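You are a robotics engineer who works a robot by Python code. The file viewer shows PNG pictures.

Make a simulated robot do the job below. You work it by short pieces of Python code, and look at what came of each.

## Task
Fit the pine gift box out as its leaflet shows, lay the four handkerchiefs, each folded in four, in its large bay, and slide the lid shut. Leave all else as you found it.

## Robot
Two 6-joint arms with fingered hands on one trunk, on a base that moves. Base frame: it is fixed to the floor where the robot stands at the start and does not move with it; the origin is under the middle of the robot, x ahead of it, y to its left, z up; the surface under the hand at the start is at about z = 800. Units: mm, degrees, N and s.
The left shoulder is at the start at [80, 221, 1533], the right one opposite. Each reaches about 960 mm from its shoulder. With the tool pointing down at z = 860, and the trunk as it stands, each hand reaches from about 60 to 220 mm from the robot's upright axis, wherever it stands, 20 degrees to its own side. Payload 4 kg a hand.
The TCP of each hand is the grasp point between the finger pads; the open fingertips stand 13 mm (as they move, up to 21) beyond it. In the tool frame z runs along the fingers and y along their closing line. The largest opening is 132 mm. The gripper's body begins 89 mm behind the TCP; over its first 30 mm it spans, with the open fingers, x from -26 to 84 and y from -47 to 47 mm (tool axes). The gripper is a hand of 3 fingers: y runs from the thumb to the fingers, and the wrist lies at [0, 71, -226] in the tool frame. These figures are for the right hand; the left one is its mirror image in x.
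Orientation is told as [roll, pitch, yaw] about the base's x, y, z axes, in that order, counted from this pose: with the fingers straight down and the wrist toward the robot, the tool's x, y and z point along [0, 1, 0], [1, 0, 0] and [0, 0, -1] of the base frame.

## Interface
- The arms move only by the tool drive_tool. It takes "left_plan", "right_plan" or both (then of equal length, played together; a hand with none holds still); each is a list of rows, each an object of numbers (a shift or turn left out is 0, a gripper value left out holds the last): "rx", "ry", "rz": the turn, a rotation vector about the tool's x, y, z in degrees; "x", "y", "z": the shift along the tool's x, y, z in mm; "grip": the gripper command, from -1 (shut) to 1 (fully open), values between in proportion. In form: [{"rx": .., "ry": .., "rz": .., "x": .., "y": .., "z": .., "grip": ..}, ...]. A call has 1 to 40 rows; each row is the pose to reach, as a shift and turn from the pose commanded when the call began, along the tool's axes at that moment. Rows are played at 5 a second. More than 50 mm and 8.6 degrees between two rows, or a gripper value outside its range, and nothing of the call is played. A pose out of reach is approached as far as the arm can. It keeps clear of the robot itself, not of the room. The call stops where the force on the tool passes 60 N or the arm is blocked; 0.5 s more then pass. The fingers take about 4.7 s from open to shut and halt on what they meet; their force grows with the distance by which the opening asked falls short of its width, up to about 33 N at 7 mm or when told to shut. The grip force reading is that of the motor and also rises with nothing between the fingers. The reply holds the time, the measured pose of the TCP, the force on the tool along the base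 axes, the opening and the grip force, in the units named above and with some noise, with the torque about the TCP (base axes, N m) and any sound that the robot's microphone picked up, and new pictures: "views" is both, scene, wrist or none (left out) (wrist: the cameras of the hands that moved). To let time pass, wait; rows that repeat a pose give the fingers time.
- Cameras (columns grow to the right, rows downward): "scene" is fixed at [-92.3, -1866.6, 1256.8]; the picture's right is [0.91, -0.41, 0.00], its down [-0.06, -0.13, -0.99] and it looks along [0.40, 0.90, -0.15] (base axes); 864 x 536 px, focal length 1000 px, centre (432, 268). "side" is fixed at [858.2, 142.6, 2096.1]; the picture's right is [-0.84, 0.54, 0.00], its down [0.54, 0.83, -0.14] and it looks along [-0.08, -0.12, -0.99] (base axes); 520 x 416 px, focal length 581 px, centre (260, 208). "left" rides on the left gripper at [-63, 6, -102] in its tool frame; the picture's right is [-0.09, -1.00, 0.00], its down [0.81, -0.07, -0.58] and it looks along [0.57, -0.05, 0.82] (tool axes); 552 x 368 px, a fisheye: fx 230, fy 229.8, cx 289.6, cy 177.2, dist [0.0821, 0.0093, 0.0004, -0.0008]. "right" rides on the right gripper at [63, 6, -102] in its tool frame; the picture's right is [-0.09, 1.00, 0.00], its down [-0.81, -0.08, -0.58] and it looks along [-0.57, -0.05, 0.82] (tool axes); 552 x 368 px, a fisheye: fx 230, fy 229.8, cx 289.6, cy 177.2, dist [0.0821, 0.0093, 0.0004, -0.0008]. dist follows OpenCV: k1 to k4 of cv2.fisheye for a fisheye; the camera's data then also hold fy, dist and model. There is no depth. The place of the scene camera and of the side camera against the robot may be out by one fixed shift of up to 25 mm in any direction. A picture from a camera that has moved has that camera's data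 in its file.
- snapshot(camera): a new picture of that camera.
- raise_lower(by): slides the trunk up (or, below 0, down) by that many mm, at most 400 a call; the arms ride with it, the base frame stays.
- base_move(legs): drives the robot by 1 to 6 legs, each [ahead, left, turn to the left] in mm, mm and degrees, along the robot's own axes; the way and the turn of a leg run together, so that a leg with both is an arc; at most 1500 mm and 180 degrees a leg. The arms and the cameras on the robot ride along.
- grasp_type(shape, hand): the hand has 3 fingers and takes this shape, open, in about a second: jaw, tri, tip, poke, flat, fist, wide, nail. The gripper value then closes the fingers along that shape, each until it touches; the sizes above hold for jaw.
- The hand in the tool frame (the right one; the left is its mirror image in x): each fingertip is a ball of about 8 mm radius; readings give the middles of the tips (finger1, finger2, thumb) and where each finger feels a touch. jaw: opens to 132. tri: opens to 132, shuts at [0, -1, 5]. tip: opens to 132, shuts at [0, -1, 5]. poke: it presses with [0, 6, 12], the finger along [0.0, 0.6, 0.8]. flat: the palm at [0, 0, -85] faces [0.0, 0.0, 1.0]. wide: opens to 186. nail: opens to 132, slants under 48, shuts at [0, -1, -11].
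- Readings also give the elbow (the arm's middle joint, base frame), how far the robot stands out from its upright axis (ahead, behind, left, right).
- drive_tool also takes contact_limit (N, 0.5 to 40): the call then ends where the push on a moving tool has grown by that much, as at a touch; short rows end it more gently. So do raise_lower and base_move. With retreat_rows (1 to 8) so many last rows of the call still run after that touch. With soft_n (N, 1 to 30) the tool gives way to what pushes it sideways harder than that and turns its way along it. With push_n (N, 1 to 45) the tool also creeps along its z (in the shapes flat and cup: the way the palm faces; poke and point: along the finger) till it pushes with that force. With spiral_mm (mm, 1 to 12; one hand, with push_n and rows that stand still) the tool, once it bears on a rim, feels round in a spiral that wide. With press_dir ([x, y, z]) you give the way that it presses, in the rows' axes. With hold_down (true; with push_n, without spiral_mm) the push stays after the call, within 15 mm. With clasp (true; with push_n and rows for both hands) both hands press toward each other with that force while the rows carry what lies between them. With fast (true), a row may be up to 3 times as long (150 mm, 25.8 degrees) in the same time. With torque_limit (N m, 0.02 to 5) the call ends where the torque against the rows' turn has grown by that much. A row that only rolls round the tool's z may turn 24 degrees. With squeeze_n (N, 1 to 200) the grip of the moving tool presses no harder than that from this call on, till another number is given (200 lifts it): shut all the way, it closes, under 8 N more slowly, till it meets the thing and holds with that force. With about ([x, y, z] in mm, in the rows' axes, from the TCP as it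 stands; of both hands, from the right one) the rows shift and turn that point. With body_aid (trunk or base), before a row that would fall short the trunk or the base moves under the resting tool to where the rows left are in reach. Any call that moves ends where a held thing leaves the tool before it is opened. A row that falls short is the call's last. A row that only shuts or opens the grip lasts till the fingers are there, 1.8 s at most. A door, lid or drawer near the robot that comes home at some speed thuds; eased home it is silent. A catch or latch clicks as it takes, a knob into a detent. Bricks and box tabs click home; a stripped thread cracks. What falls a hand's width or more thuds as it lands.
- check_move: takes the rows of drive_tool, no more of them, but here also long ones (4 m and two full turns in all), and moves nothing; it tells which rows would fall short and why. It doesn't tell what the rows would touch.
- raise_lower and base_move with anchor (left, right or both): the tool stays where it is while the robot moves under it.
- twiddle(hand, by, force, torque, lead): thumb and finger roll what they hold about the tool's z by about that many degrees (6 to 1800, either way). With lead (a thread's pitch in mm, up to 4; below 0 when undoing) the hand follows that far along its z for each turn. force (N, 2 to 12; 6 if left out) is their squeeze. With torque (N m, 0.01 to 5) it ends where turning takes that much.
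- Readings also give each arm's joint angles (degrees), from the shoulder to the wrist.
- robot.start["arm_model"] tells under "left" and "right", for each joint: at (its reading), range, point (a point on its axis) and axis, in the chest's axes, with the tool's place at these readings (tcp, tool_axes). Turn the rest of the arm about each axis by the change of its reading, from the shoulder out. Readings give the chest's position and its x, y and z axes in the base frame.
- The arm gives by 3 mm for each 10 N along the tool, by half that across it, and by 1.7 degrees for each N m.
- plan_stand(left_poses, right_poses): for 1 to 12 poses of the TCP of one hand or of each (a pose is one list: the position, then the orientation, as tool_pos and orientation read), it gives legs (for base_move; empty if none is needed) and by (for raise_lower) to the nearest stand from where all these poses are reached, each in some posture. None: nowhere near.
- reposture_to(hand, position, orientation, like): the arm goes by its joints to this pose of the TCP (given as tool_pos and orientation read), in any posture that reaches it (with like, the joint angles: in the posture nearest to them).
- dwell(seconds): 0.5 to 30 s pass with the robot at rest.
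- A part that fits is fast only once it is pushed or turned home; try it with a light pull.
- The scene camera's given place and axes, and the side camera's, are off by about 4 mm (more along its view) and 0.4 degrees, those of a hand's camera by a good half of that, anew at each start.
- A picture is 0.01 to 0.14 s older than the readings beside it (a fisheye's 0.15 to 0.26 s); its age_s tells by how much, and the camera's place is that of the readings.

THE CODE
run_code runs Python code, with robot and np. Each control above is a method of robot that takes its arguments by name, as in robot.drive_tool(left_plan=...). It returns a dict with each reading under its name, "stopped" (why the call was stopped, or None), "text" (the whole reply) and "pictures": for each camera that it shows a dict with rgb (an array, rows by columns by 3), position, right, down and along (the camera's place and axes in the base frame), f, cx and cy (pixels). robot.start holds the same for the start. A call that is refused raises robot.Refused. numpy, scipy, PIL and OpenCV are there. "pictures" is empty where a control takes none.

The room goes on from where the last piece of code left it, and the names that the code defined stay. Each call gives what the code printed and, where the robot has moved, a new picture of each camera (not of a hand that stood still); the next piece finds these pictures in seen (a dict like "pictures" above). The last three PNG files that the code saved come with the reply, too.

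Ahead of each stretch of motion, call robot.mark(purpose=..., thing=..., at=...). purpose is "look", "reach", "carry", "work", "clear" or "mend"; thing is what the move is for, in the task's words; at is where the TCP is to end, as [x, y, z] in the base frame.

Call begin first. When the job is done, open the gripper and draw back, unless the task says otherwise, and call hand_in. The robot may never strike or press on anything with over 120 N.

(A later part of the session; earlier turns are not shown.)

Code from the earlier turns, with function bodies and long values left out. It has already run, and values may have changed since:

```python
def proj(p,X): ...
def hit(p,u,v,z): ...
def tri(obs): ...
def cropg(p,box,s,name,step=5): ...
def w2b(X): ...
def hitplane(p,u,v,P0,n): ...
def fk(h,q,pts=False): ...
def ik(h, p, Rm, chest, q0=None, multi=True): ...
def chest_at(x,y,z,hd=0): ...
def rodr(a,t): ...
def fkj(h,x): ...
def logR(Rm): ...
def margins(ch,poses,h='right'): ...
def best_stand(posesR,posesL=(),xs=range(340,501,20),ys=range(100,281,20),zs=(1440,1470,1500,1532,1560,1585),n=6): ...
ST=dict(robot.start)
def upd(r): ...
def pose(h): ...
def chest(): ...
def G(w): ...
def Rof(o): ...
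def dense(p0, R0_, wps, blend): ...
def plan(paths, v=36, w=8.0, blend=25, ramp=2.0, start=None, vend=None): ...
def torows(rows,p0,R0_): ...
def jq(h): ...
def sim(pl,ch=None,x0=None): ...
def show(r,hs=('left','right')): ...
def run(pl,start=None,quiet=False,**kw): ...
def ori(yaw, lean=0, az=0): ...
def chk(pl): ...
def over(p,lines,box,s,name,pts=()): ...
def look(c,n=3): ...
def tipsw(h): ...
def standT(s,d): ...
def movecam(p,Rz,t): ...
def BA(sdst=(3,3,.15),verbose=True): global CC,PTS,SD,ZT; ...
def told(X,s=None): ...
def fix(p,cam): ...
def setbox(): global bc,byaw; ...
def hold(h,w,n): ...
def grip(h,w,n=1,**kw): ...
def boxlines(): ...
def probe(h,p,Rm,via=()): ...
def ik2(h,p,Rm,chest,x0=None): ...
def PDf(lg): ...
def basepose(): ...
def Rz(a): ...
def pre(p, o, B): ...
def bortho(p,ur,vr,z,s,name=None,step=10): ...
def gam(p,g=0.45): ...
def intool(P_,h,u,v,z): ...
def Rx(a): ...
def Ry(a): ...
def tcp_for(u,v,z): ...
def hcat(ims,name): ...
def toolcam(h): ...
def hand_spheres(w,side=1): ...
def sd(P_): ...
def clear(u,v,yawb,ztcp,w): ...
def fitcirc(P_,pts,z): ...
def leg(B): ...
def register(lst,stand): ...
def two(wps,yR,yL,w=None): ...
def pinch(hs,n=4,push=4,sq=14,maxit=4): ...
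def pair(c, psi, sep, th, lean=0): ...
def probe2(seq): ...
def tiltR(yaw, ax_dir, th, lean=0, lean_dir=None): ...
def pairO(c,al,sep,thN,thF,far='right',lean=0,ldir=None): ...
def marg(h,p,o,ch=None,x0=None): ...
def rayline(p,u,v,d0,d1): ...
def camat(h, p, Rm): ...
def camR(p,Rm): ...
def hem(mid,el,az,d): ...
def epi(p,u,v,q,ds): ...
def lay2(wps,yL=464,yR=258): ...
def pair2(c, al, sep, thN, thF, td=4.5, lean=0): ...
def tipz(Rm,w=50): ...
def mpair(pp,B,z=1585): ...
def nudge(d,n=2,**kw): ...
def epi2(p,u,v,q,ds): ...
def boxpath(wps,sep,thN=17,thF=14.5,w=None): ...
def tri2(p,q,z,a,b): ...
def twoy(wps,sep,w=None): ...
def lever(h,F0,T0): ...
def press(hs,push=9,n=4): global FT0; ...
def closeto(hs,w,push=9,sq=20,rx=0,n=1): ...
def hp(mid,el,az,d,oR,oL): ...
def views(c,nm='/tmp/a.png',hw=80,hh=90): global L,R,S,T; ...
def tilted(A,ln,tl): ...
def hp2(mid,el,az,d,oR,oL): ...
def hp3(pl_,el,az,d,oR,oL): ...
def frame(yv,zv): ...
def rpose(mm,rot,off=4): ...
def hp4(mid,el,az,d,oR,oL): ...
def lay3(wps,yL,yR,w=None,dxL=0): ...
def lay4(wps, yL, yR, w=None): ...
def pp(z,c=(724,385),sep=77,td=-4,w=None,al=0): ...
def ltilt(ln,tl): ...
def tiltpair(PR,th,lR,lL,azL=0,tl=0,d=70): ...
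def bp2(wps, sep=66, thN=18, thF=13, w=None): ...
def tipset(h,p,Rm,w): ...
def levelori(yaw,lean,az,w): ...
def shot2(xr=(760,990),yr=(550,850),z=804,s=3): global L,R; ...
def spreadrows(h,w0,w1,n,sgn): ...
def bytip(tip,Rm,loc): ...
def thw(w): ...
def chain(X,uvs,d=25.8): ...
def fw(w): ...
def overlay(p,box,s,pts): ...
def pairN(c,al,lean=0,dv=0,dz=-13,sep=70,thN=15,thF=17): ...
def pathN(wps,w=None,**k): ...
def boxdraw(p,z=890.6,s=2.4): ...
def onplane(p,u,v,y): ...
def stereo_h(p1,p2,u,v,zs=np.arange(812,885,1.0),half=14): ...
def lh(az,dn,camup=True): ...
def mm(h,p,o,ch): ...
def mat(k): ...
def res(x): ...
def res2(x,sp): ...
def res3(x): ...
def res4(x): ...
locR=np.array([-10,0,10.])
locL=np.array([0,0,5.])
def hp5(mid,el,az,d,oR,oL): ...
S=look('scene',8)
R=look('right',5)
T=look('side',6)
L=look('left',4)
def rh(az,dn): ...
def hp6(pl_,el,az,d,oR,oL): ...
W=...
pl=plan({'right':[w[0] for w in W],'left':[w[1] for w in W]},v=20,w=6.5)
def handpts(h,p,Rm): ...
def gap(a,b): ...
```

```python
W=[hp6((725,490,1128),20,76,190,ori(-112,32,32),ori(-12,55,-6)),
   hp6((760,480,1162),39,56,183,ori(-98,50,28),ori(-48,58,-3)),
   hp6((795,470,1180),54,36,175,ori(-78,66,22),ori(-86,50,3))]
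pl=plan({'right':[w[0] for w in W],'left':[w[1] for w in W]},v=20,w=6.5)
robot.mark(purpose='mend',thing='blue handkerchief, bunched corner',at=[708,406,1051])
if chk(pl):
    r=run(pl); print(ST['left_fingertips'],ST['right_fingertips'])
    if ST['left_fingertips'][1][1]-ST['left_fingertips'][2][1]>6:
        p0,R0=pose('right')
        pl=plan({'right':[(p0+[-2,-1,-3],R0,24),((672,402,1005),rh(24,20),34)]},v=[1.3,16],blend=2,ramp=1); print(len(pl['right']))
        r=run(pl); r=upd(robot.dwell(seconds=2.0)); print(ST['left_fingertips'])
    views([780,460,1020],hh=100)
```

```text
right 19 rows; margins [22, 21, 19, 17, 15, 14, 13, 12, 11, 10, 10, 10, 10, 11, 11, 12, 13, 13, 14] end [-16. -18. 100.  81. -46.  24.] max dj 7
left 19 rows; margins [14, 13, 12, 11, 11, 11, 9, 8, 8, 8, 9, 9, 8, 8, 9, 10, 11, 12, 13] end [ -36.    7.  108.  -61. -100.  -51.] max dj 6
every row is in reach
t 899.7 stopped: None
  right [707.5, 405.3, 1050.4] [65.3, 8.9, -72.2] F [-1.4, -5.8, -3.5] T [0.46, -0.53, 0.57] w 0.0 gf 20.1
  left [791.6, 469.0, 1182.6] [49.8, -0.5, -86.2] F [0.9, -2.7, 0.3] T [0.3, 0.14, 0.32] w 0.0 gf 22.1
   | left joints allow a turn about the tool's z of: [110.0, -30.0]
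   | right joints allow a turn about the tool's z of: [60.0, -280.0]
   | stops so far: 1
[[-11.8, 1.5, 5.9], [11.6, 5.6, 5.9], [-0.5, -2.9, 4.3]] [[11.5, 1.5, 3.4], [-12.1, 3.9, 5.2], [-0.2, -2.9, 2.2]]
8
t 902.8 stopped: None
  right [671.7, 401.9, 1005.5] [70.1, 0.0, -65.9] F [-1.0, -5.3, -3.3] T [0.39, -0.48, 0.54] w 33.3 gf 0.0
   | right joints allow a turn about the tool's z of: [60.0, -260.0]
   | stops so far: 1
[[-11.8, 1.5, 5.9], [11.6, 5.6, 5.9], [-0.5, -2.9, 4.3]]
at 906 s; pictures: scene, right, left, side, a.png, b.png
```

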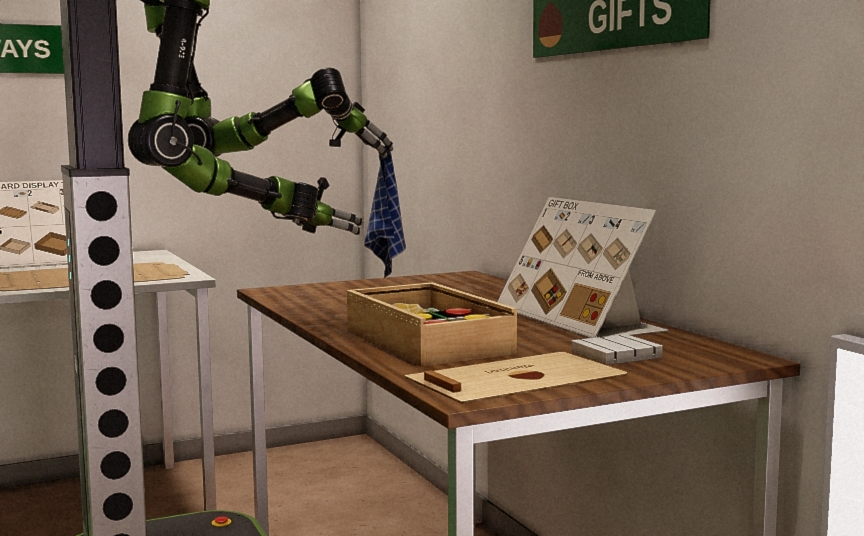

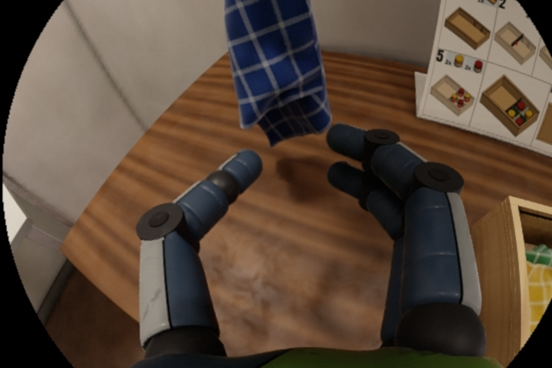

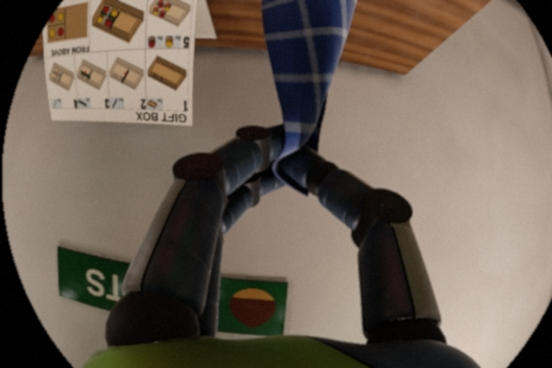

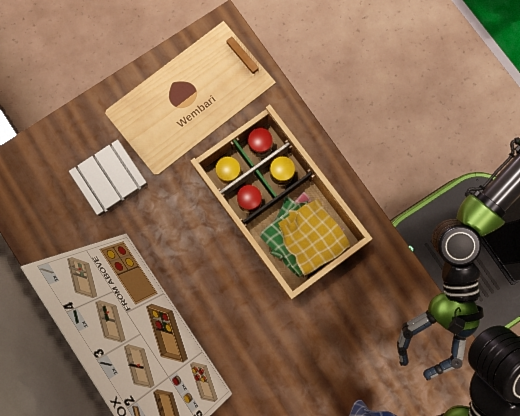

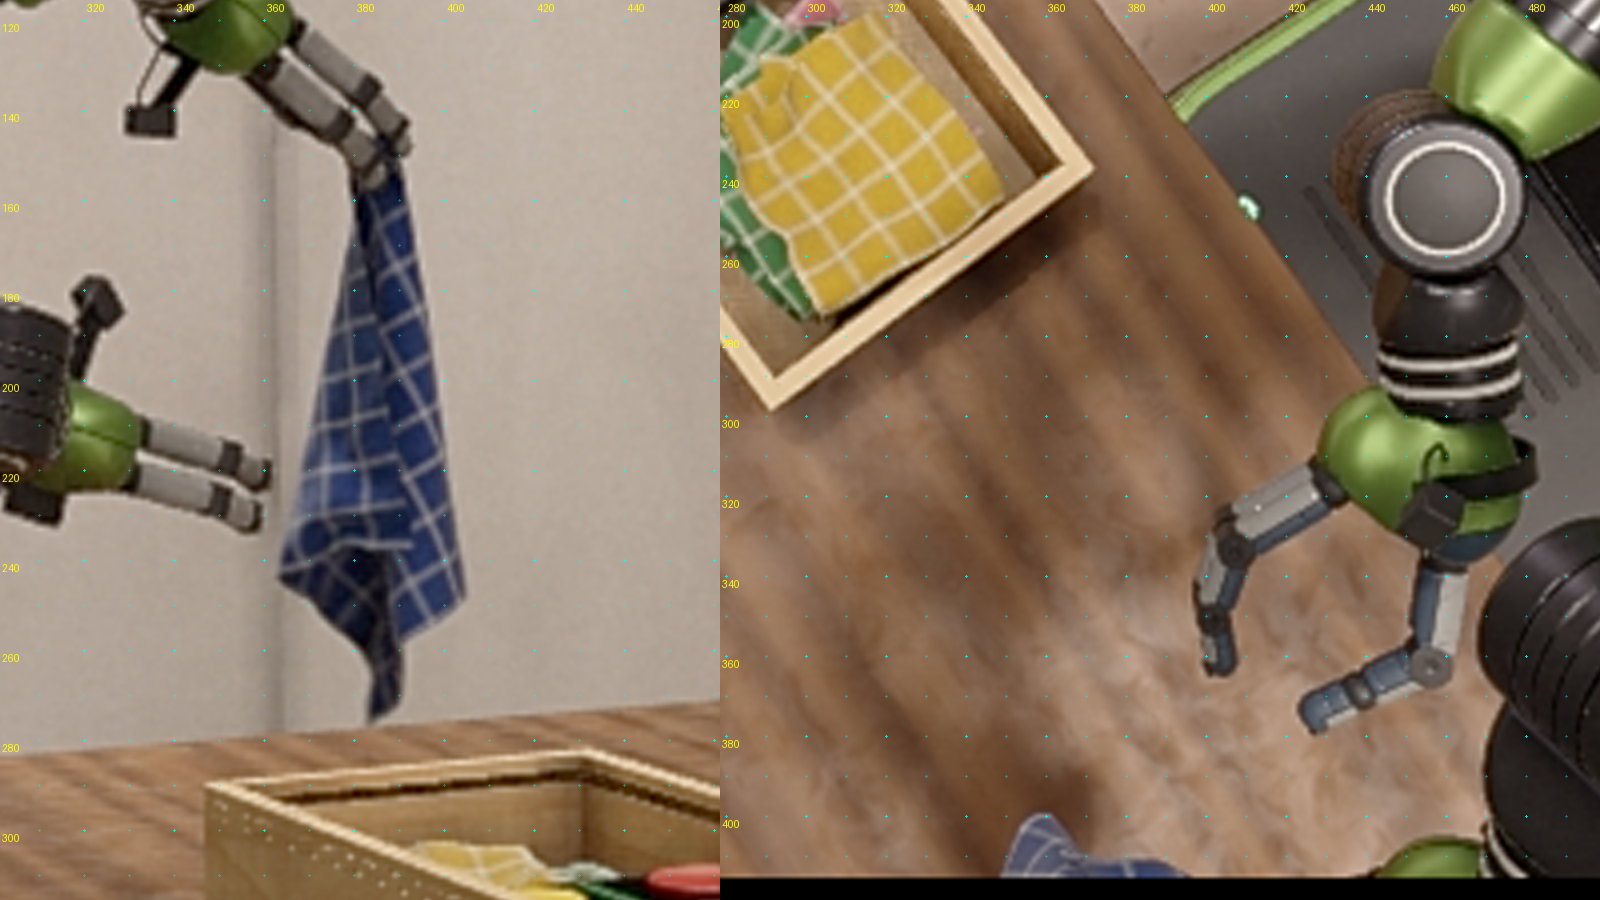

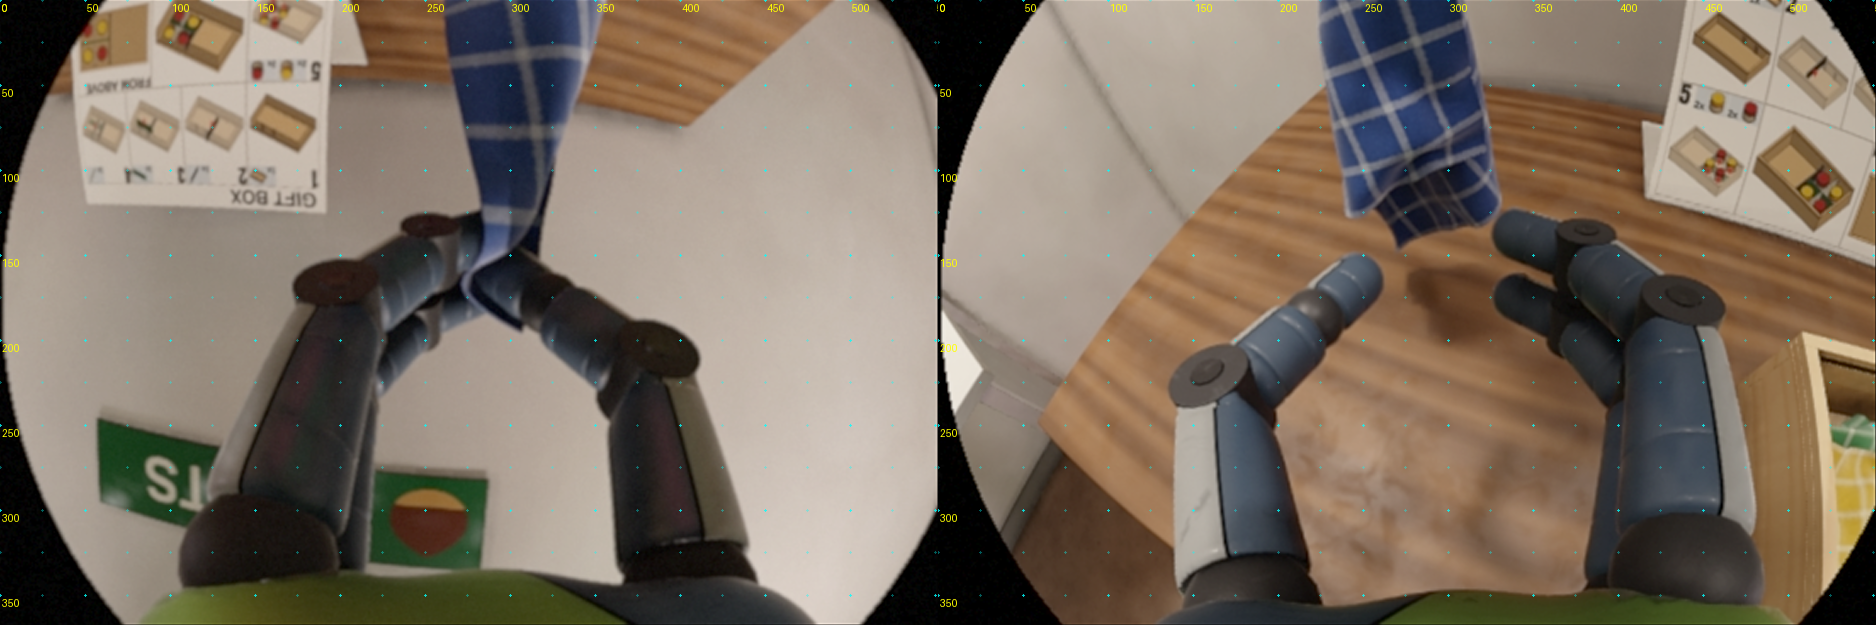

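```python
S=look('scene',8); R=look('right',6); T=look('side',6)
hcat([cropg(gam(S,0.5),(352,185,412,285),9.3,None,5),cropg(gam(R,0.5),(210,0,345,155),6.5,None,5)],'/tmp/a.png')
cropg(gam(T,0.5),(335,385,405,416),14,'/tmp/b.png',5)
```

```text
at 906 s; pictures: a.png, b.png
```

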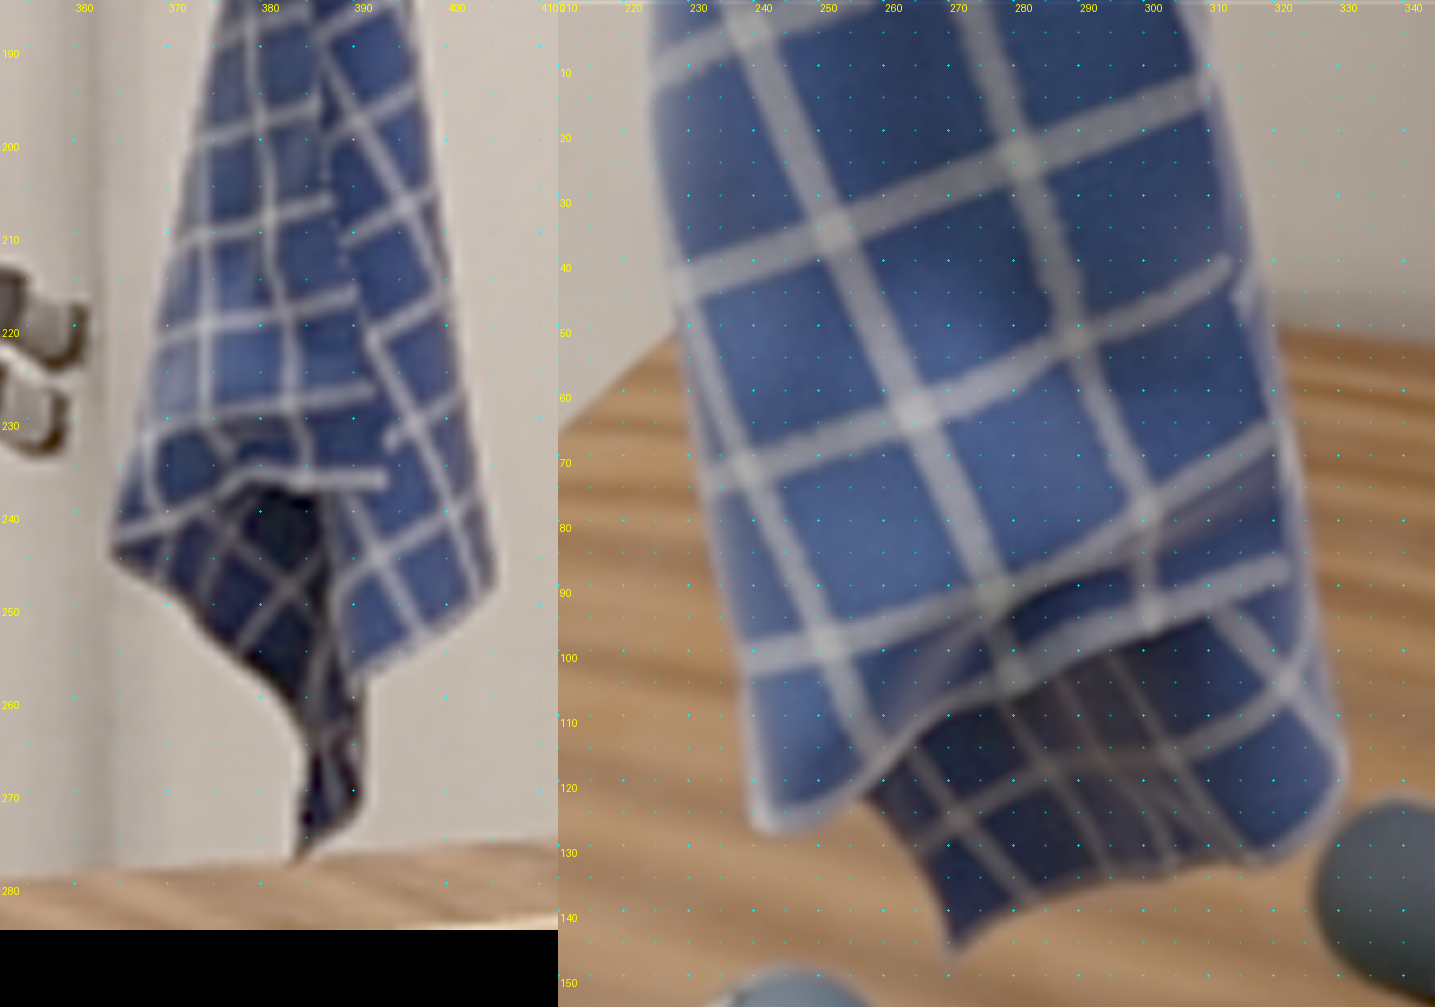

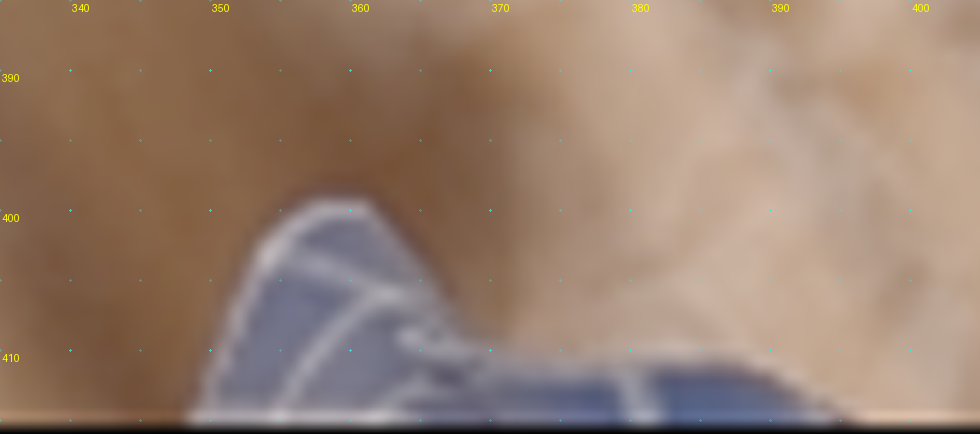

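```python
prs={'B':((322,85),(394,236)),'b1':((300,94),(385,236)),'b2':((279,104),(377,235.5)),'b3':((258,118),(369,239.5)),'b4':((241,126),(364,243)),
'c0':((321,65),(392,226)),'c1':((299,78),(384,227.5)),'c2':((277,90),(374.5,229)),'c3':((251,98),(368,231)),
'd0':((313,39),(390,216)),'d1':((289,53),(382.5,217)),'d2':((264,63),(374,219)),'e0':((309,13),(388,206)),'e1':((281,24),(381,207.5)),
'W':((271,146),(384,277)),'q1':((322,105),(393,244)),'q2':((331,118),(397,253)),'q3':((318,133),(391,258)),'q4':((322,105),(401,240))}
for k,(a,b) in prs.items():
    Xk,e=tri([(R,*a),(S,*b)]); print(k,np.round(Xk),e,np.round(proj(T,Xk)))
pL,oL=pose('left'); print(pL+oL@locL)
for a in (0,20,40,60,80,100):
    print(a,[marg('left',p,ori(-86-a,ln,3-a*f)) for p in [(790,470,1183),(760,420,1183)] for ln,f in ((50,1),(50,0.5),(40,0.5),(50,0))])
```

```text
B [800. 425. 971.] [array([ 0.2, -0.7]), array([-0.2,  0.2])] [363. 410.]
b1 [782. 442. 969.] [array([ 0.5, -1.4]), array([-0.4,  0.5])] [376. 412.]
b2 [764. 456. 969.] [array([ 1.2, -3.1]), array([-0.9,  0.9])] [388. 413.]
b3 [750. 473. 959.] [array([ 1.1, -2.3]), array([-0.8,  0.6])] [399. 416.]
b4 [743. 492. 948.] [array([ 0.9, -1.8]), array([-0.7,  0.5])] [406. 421.]
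c0 [795. 425. 996.] [array([ 0.2, -0.7]), array([-0.1,  0.2])] [368. 411.]
c1 [778. 440. 990.] [array([ 0.6, -2.2]), array([-0.5,  0.7])] [379. 412.]
c2 [759. 454. 987.] [array([ 0.5, -1.4]), array([-0.3,  0.4])] [392. 412.]
c3 [750. 477. 980.] [array([ 0.5, -1.2]), array([-0.3,  0.3])] [402. 420.]
d0 [ 792.  431. 1021.] [array([ 0. , -0.2]), array([-0. ,  0.1])] [374. 416.]
d1 [ 777.  447. 1015.] [array([ 0.6, -3. ]), array([-0.5,  0.9])] [385. 418.]
d2 [ 762.  464. 1011.] [array([ 0.3, -1.5]), array([-0.3,  0.4])] [397. 421.]
e0 [ 788.  432. 1045.] [array([ 0.1, -0.9]), array([-0.1,  0.3])] [379. 418.]
e1 [ 776.  452. 1040.] [array([ 0.2, -1.8]), array([-0.2,  0.5])] [390. 423.]
W [799. 500. 857.] [array([ 0.6, -1.2]), array([-0.6,  0.4])] [374. 430.]
q1 [795. 423. 950.] [array([ 0.6, -1.6]), array([-0.5,  0.6])] [363. 406.]
q2 [802. 415. 929.] [array([ 0.5, -1.3]), array([-0.4,  0.5])] [355. 402.]
q3 [789. 425. 915.] [array([ 0.9, -2.1]), array([-0.8,  0.7])] [363. 401.]
q4 [810. 424. 952.] [array([  3.9, -10.3]), array([-3.2,  3.7])] [357. 410.]
[ 795.41  469.22 1179.47]
0 [13, 13, 6, 13, 6, 6, 1, 6]
20 [28, 28, 21, 24, 25, 21, 15, 17]
40 [25, 28, 28, 33, 24, 29, 29, 29]
60 [26, 25, 25, 29, 24, 25, 25, 31]
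80 [24, 23, 25, 26, 29, 22, 23, 27]
100 [4, -7, 1, 24, 10, 12, 14, 25]
at 906 s; pictures: none, as the robot has not moved
```

```python
print([(ln,marg('left',(790,480,1172),ori(-131,ln,-42))) for ln in (5,10,15,20,30)])
pl=plan({'left':[((790,480,1172),ori(-131,14,-42),None)],'right':[((695,385,985),rh(58,18),34)]},v=12,w=4.5)
print([gap(a,b) for a,b in zip(pl['left'],pl['right'])])
if chk(pl):
    robot.mark(purpose='reach',thing='blue handkerchief, freed corner',at=[745,455,970])
    r=run(pl); r=upd(robot.dwell(seconds=1.5)); print(ST['left_fingertips'])
    S=look('scene',8); R=look('right',6); T=look('side',6)
    hcat([cropg(gam(S,0.5),(345,140,415,290),6.3,None,5),cropg(gam(R,0.5),(190,0,380,190),5,None,10)],'/tmp/a.png')
```

```text
[(5, 12), (10, 15), (15, 18), (20, 22), (30, 29)]
[100, 108, 118, 130, 141, 153, 163, 165, 167, 169, 172, 174, 177, 179, 180]
left 15 rows; margins [13, 14, 15, 16, 17, 18, 18, 19, 19, 19, 19, 18, 18, 18, 17] end [ -22.   16.  108.  -33.  -96. -115.] max dj 5
right 15 rows; margins [11, 12, 13, 14, 16, 17, 19, 20, 22, 23, 24, 21, 18, 16, 15] end [  4.   1.  69.  72. -98. -12.] max dj 5
every row is in reach
t 909.6 stopped: None
  left [789.4, 480.4, 1171.8] [14.1, -0.3, -131.2] F [0.7, -0.3, -1.3] T [0.03, 0.06, 0.04] w 0.0 gf 22.2
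  right [695.6, 384.8, 984.7] [71.9, 0.2, -32.2] F [0.8, -4.7, -5.2] T [0.83, -0.28, 0.4] w 33.3 gf 0.1
   | left joints allow a turn about the tool's z of: [60.0, -30.0]
   | right joints allow a turn about the tool's z of: [180.0, -160.0]
   | stops so far: 1
[[-11.8, 1.5, 5.9], [11.6, 5.6, 5.9], [-0.5, -2.9, 4.3]]
at 912 s; pictures: scene, right, left, side, a.png
```

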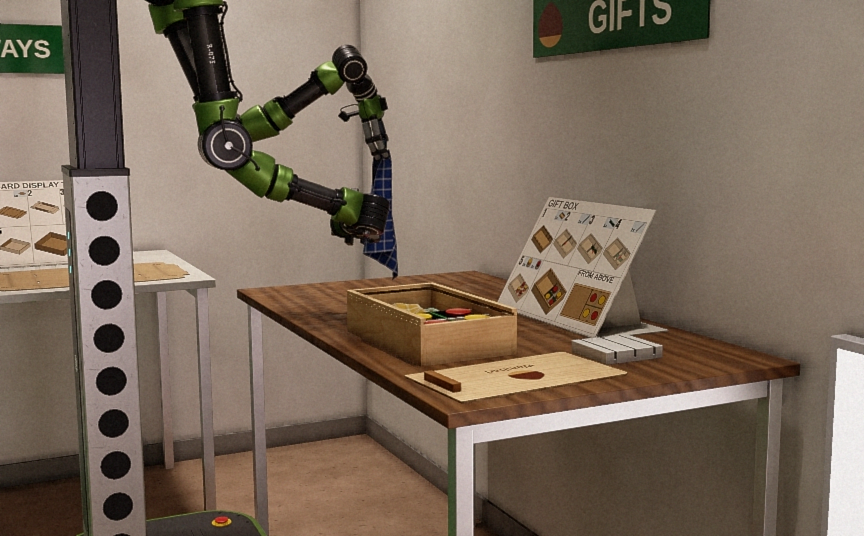

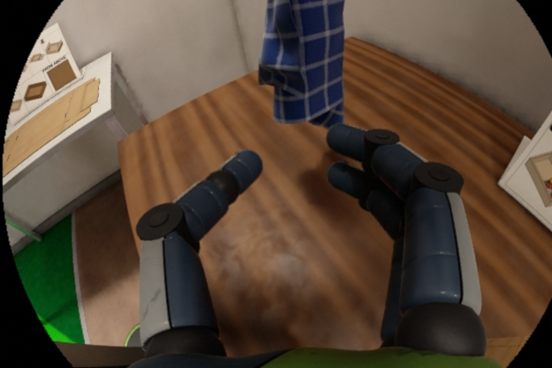

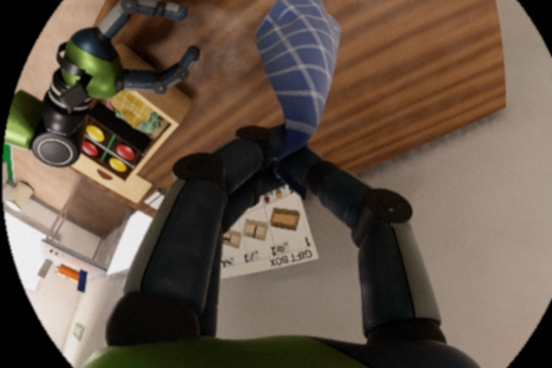

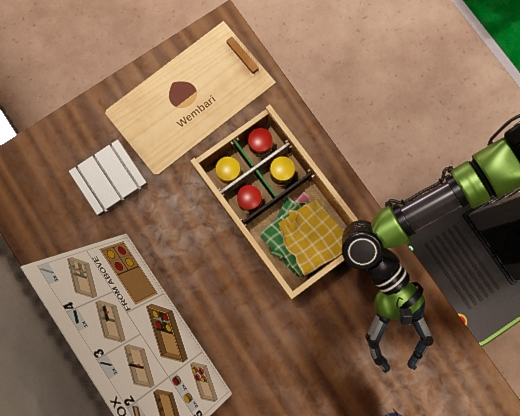

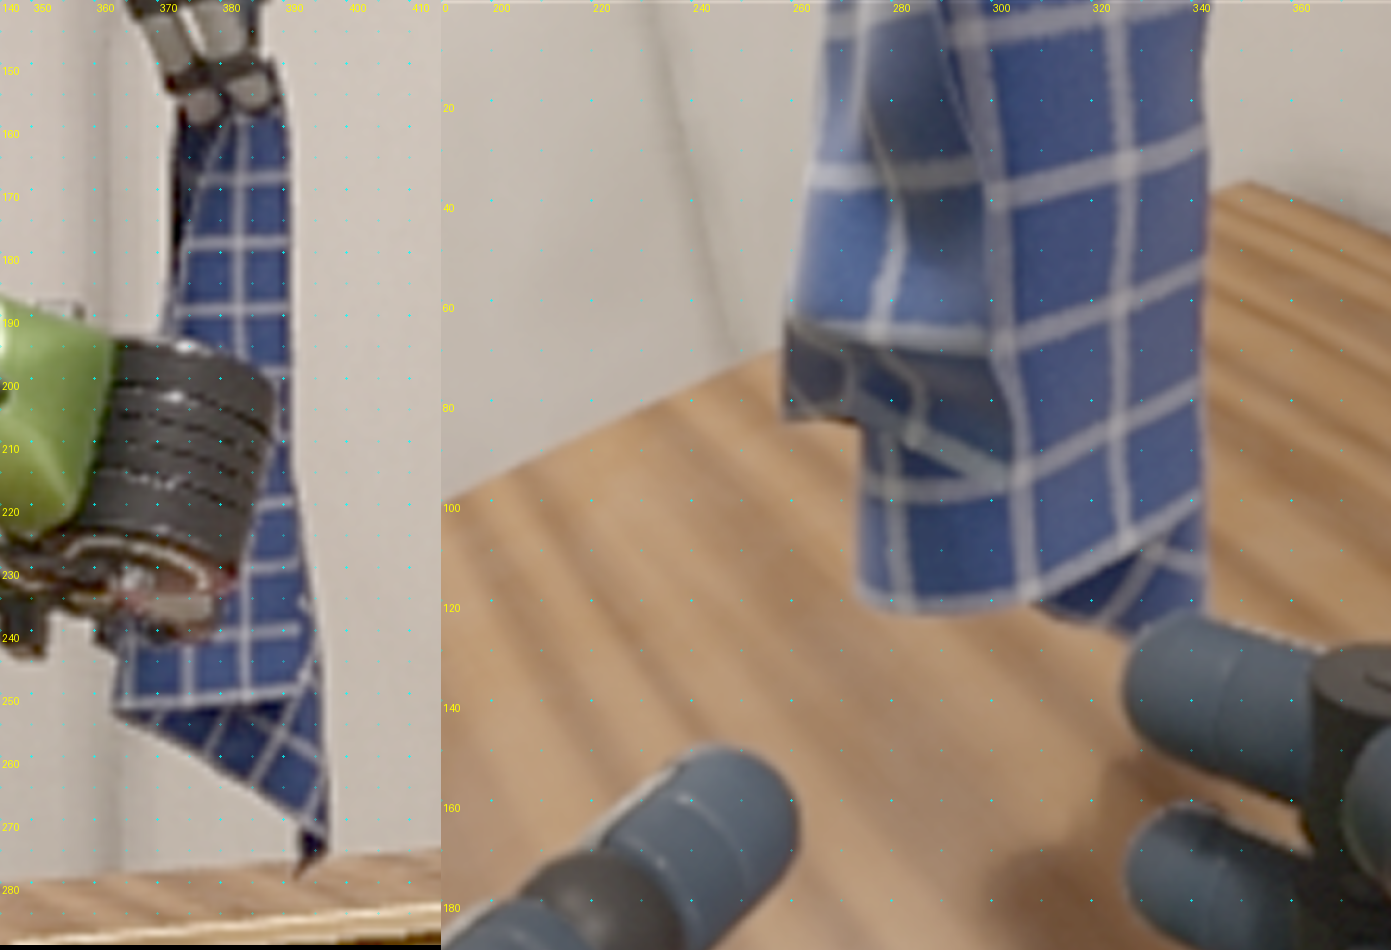

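```python
pl=plan({'left':[((795,482,1182),ori(-88,52,-8),None),((800,486,1184),ori(-45,68,-5),None),((803,490,1184),ori(5,78,0),None)]},v=12,w=7.5)
if chk(pl):
    robot.mark(purpose='mend',thing='blue handkerchief, open it out',at=[803,490,1184])
    r=run(pl); r=upd(robot.dwell(seconds=1.5)); print(ST['left_fingertips'])
    S=look('scene',8); R=look('right',6); T=look('side',6); L=look('left',3)
    hcat([cropg(gam(S,0.5),(345,140,425,290),6.3,None,5),cropg(gam(R,0.5),(190,0,380,190),5,None,10)],'/tmp/a.png')
```

```text
left 22 rows; margins [18, 19, 20, 21, 21, 22, 22, 21, 21, 20, 20, 20, 20, 21, 22, 23, 25, 28, 28, 27, 26, 26] end [-24.  -6. 118. -12. -76.  26.] max dj 9
every row is in reach
t 916.3 stopped: None
  left [802.8, 489.9, 1184.3] [-21.3, -77.0, 21.8] F [1.1, -4.2, 1.3] T [0.36, 0.27, 0.55] w 0.0 gf 22.6
   | left joints allow a turn about the tool's z of: [200.0, -110.0]
   | stops so far: 1
[[-11.7, 3.5, 5.9], [11.8, 4.7, 4.2], [-0.5, -2.9, 4.3]]
at 919 s; pictures: scene, left, side, a.png
```

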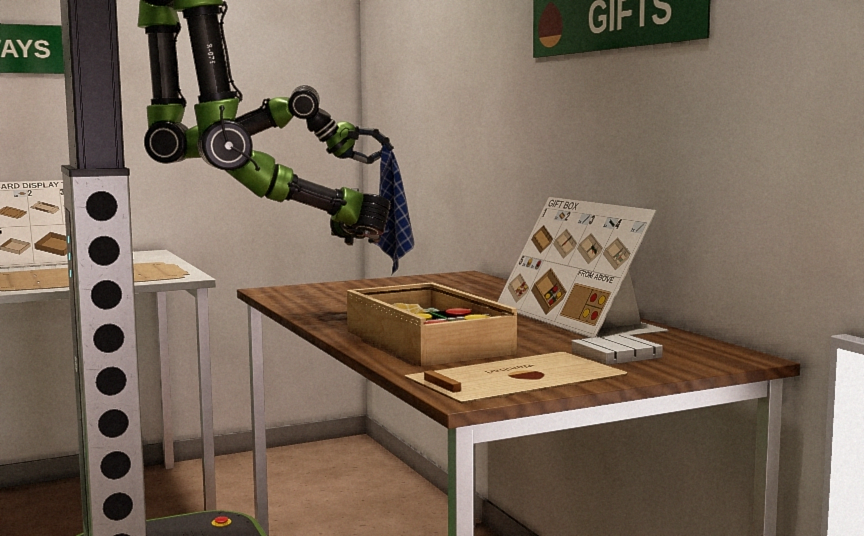

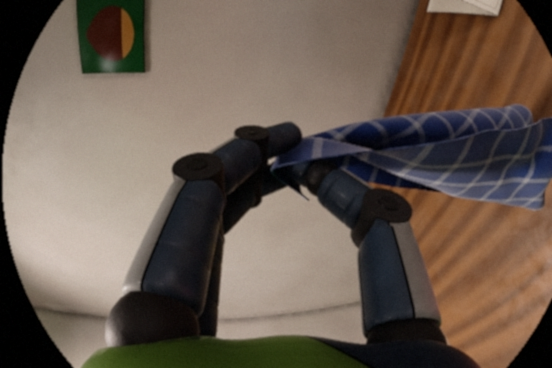

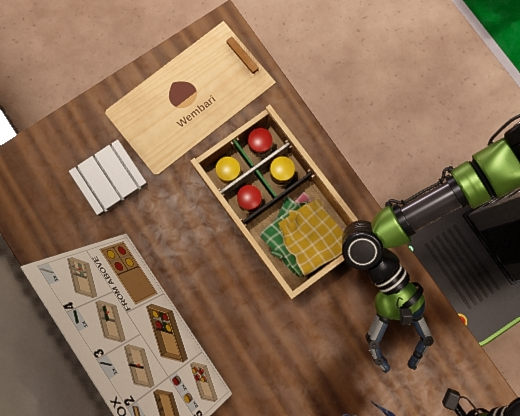

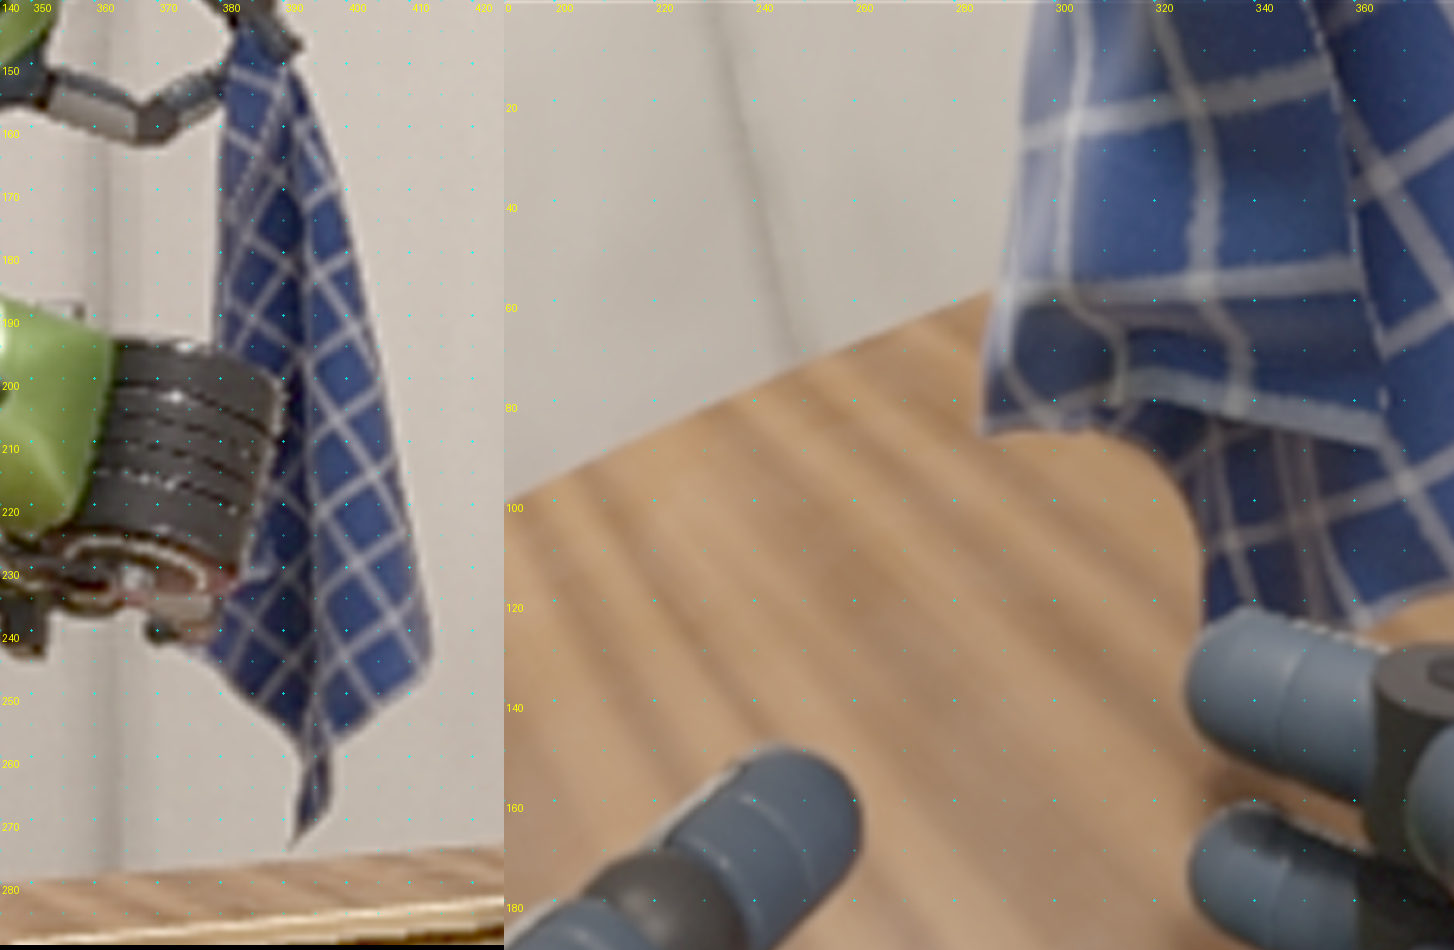

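```python
hcat([cropg(gam(T,0.5),(360,390,410,416),14,None,5),cropg(gam(L,0.5),(400,90,552,230),6,None,10)],'/tmp/a.png')
cropg(gam(R,0.5),(280,0,430,140),7,'/tmp/b.png',5)
print(tri([(R,366,85),(T,374,404)]),tri([(R,366,85),(S,387,230)]))
```

```text
(array([780.04, 419.92, 985.31]), [array([-5.2, -2.4]), array([-2.1, -1.2])]) (array([776.35, 411.72, 988.67]), [array([ 0.1, -0.1]), array([-0.,  0.])])
at 919 s; pictures: a.png, b.png
```

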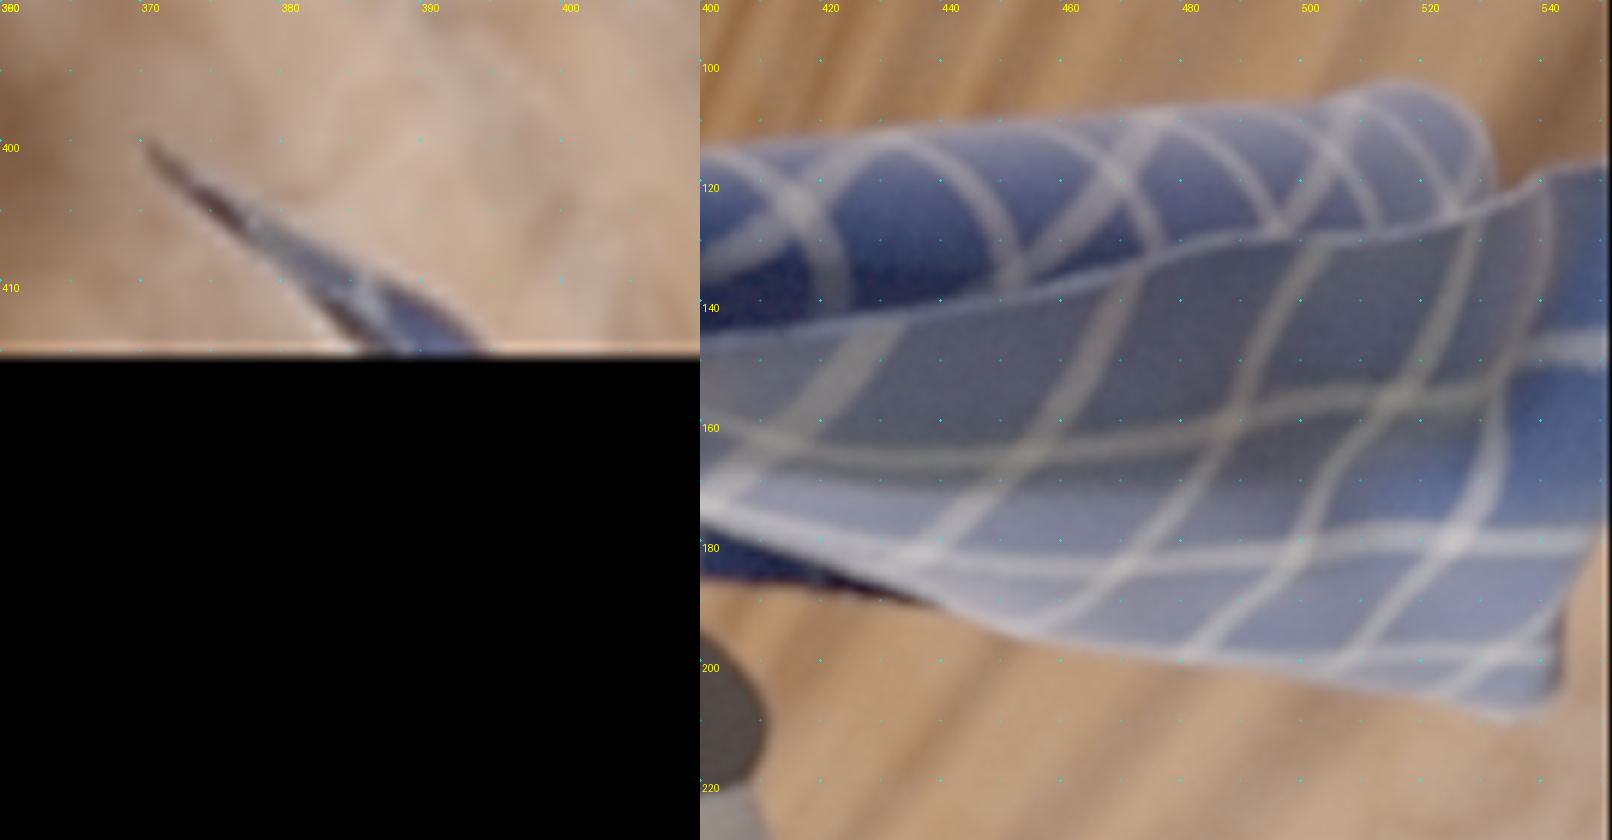

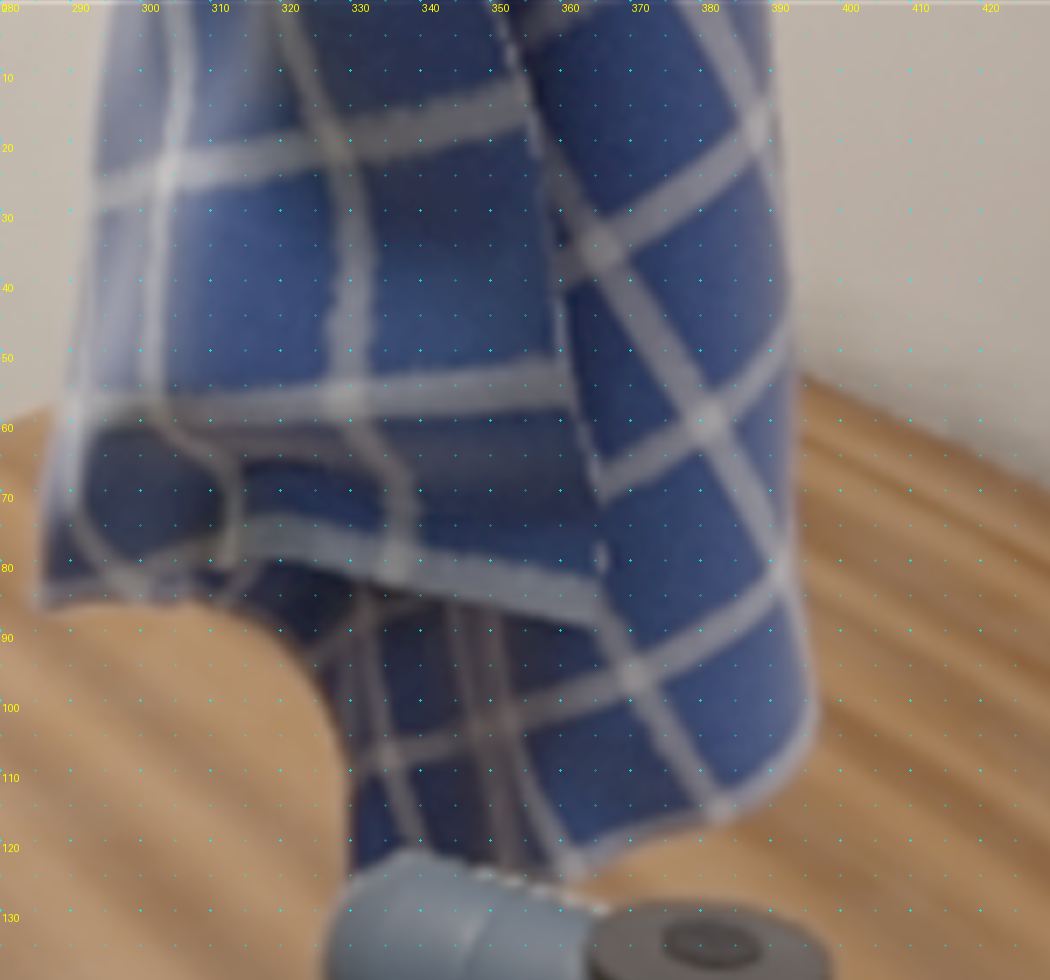

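```python
print('B',tri([(R,366,88),(T,370.5,400.5),(S,387,231)]))
print('b1',tri([(R,336,81),(T,385,412)]), 'c0',tri([(R,361,54),(T,378,405.5),(L,541,121)]))
print('c1',tri([(R,330,57),(L,535,149)]),'c2',tri([(R,302,59),(L,525,180)]),'d0',tri([(R,354,14),(L,528,127)]),'d1',tri([(R,327,20),(L,515,157)]),'d2',tri([(R,303,24),(L,500,182)]))
print('lobe',tri([(R,382,115),(S,405,252)]),tri([(R,370,96),(S,400,243.5)]),tri([(R,395,103),(S,413,243),(L,528,110)]))
for y in (410,): print([(az,marg('right',(772,425,997),rh(az,dn))) for az in (60,70,80,90) for dn in (10,20)])
```

```text
B (array([778.84, 414.61, 985.06]), [array([-1.1, -1.6]), array([ 0.2, -0.6]), array([0.5, 0.3])])
b1 (array([771.42, 444.15, 980.32]), [array([-5.2, -1.8]), array([-2.4, -0.9])]) c0 (array([ 778.48,  424.68, 1008.51]), [array([-3.4, -1.8]), array([-1.5,  1.5]), array([ 5. , -1.7])])
c1 (array([776.99, 449.59, 996.58]), [array([ 1.9, -0.4]), array([0.7, 1.8])]) c2 (array([771.02, 477.13, 987.49]), [array([ 3.4, -0.8]), array([1.5, 3.4])]) d0 (array([ 779.9 ,  434.17, 1032.55]), [array([-2.7,  0.6]), array([-0.9, -2.5])]) d1 (array([ 779.45,  458.95, 1023.24]), [array([-0.6,  0.1]), array([-0.2, -0.6])]) d2 (array([ 779.06,  484.89, 1015.25]), [array([ 2.8, -0.7]), array([1.2, 2.8])])
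lobe (array([828.23, 425.08, 928.95]), [array([ 0.7, -0.7]), array([-0.3,  0.3])]) (array([819.87, 437.94, 948.96]), [array([ 1.1, -1.1]), array([-0.4,  0.4])]) (array([834.97, 418.85, 946.16]), [array([ 0.1, -1.7]), array([-4.9,  2.6]), array([-8.4, -9.5])])
[(60, 18), (60, 19), (70, 8), (70, 12), (80, -99), (80, -99), (90, -99), (90, -99)]
at 919 s; pictures: none, as the robot has not moved
```

```python
R1=R; robot.mark(purpose='reach',thing='blue handkerchief, freed corner',at=[776,430,996])
oR=rh(70,16)
pl=plan({'right':[((735,372,1002),rh(66,17),34),((763,382,1009),oR,34)]},v=[18,12],w=4,blend=12)
if chk(pl):
    r=run(pl)
    S=look('scene',4); R=look('right',5); T=look('side',5)
    hcat([cropg(gam(R,0.5),(220,20,400,200),5.5,None,10),cropg(gam(T,0.5),(345,370,405,416),12,None,5)],'/tmp/a.png')
```

```text
right 7 rows; margins [14, 12, 8, 6, 6, 6, 6] end [   5.   21.   45.   67. -107.  -20.] max dj 5
every row is in reach
t 920.5 stopped: None
  right [762.6, 381.9, 1009.2] [74.0, 0.1, -19.8] F [2.3, -5.0, -5.2] T [0.89, -0.07, 0.5] w 33.3 gf 0.2
   | right joints allow a turn about the tool's z of: [180.0, -160.0]
   | stops so far: 1
at 921 s; pictures: scene, right, side, a.png
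```

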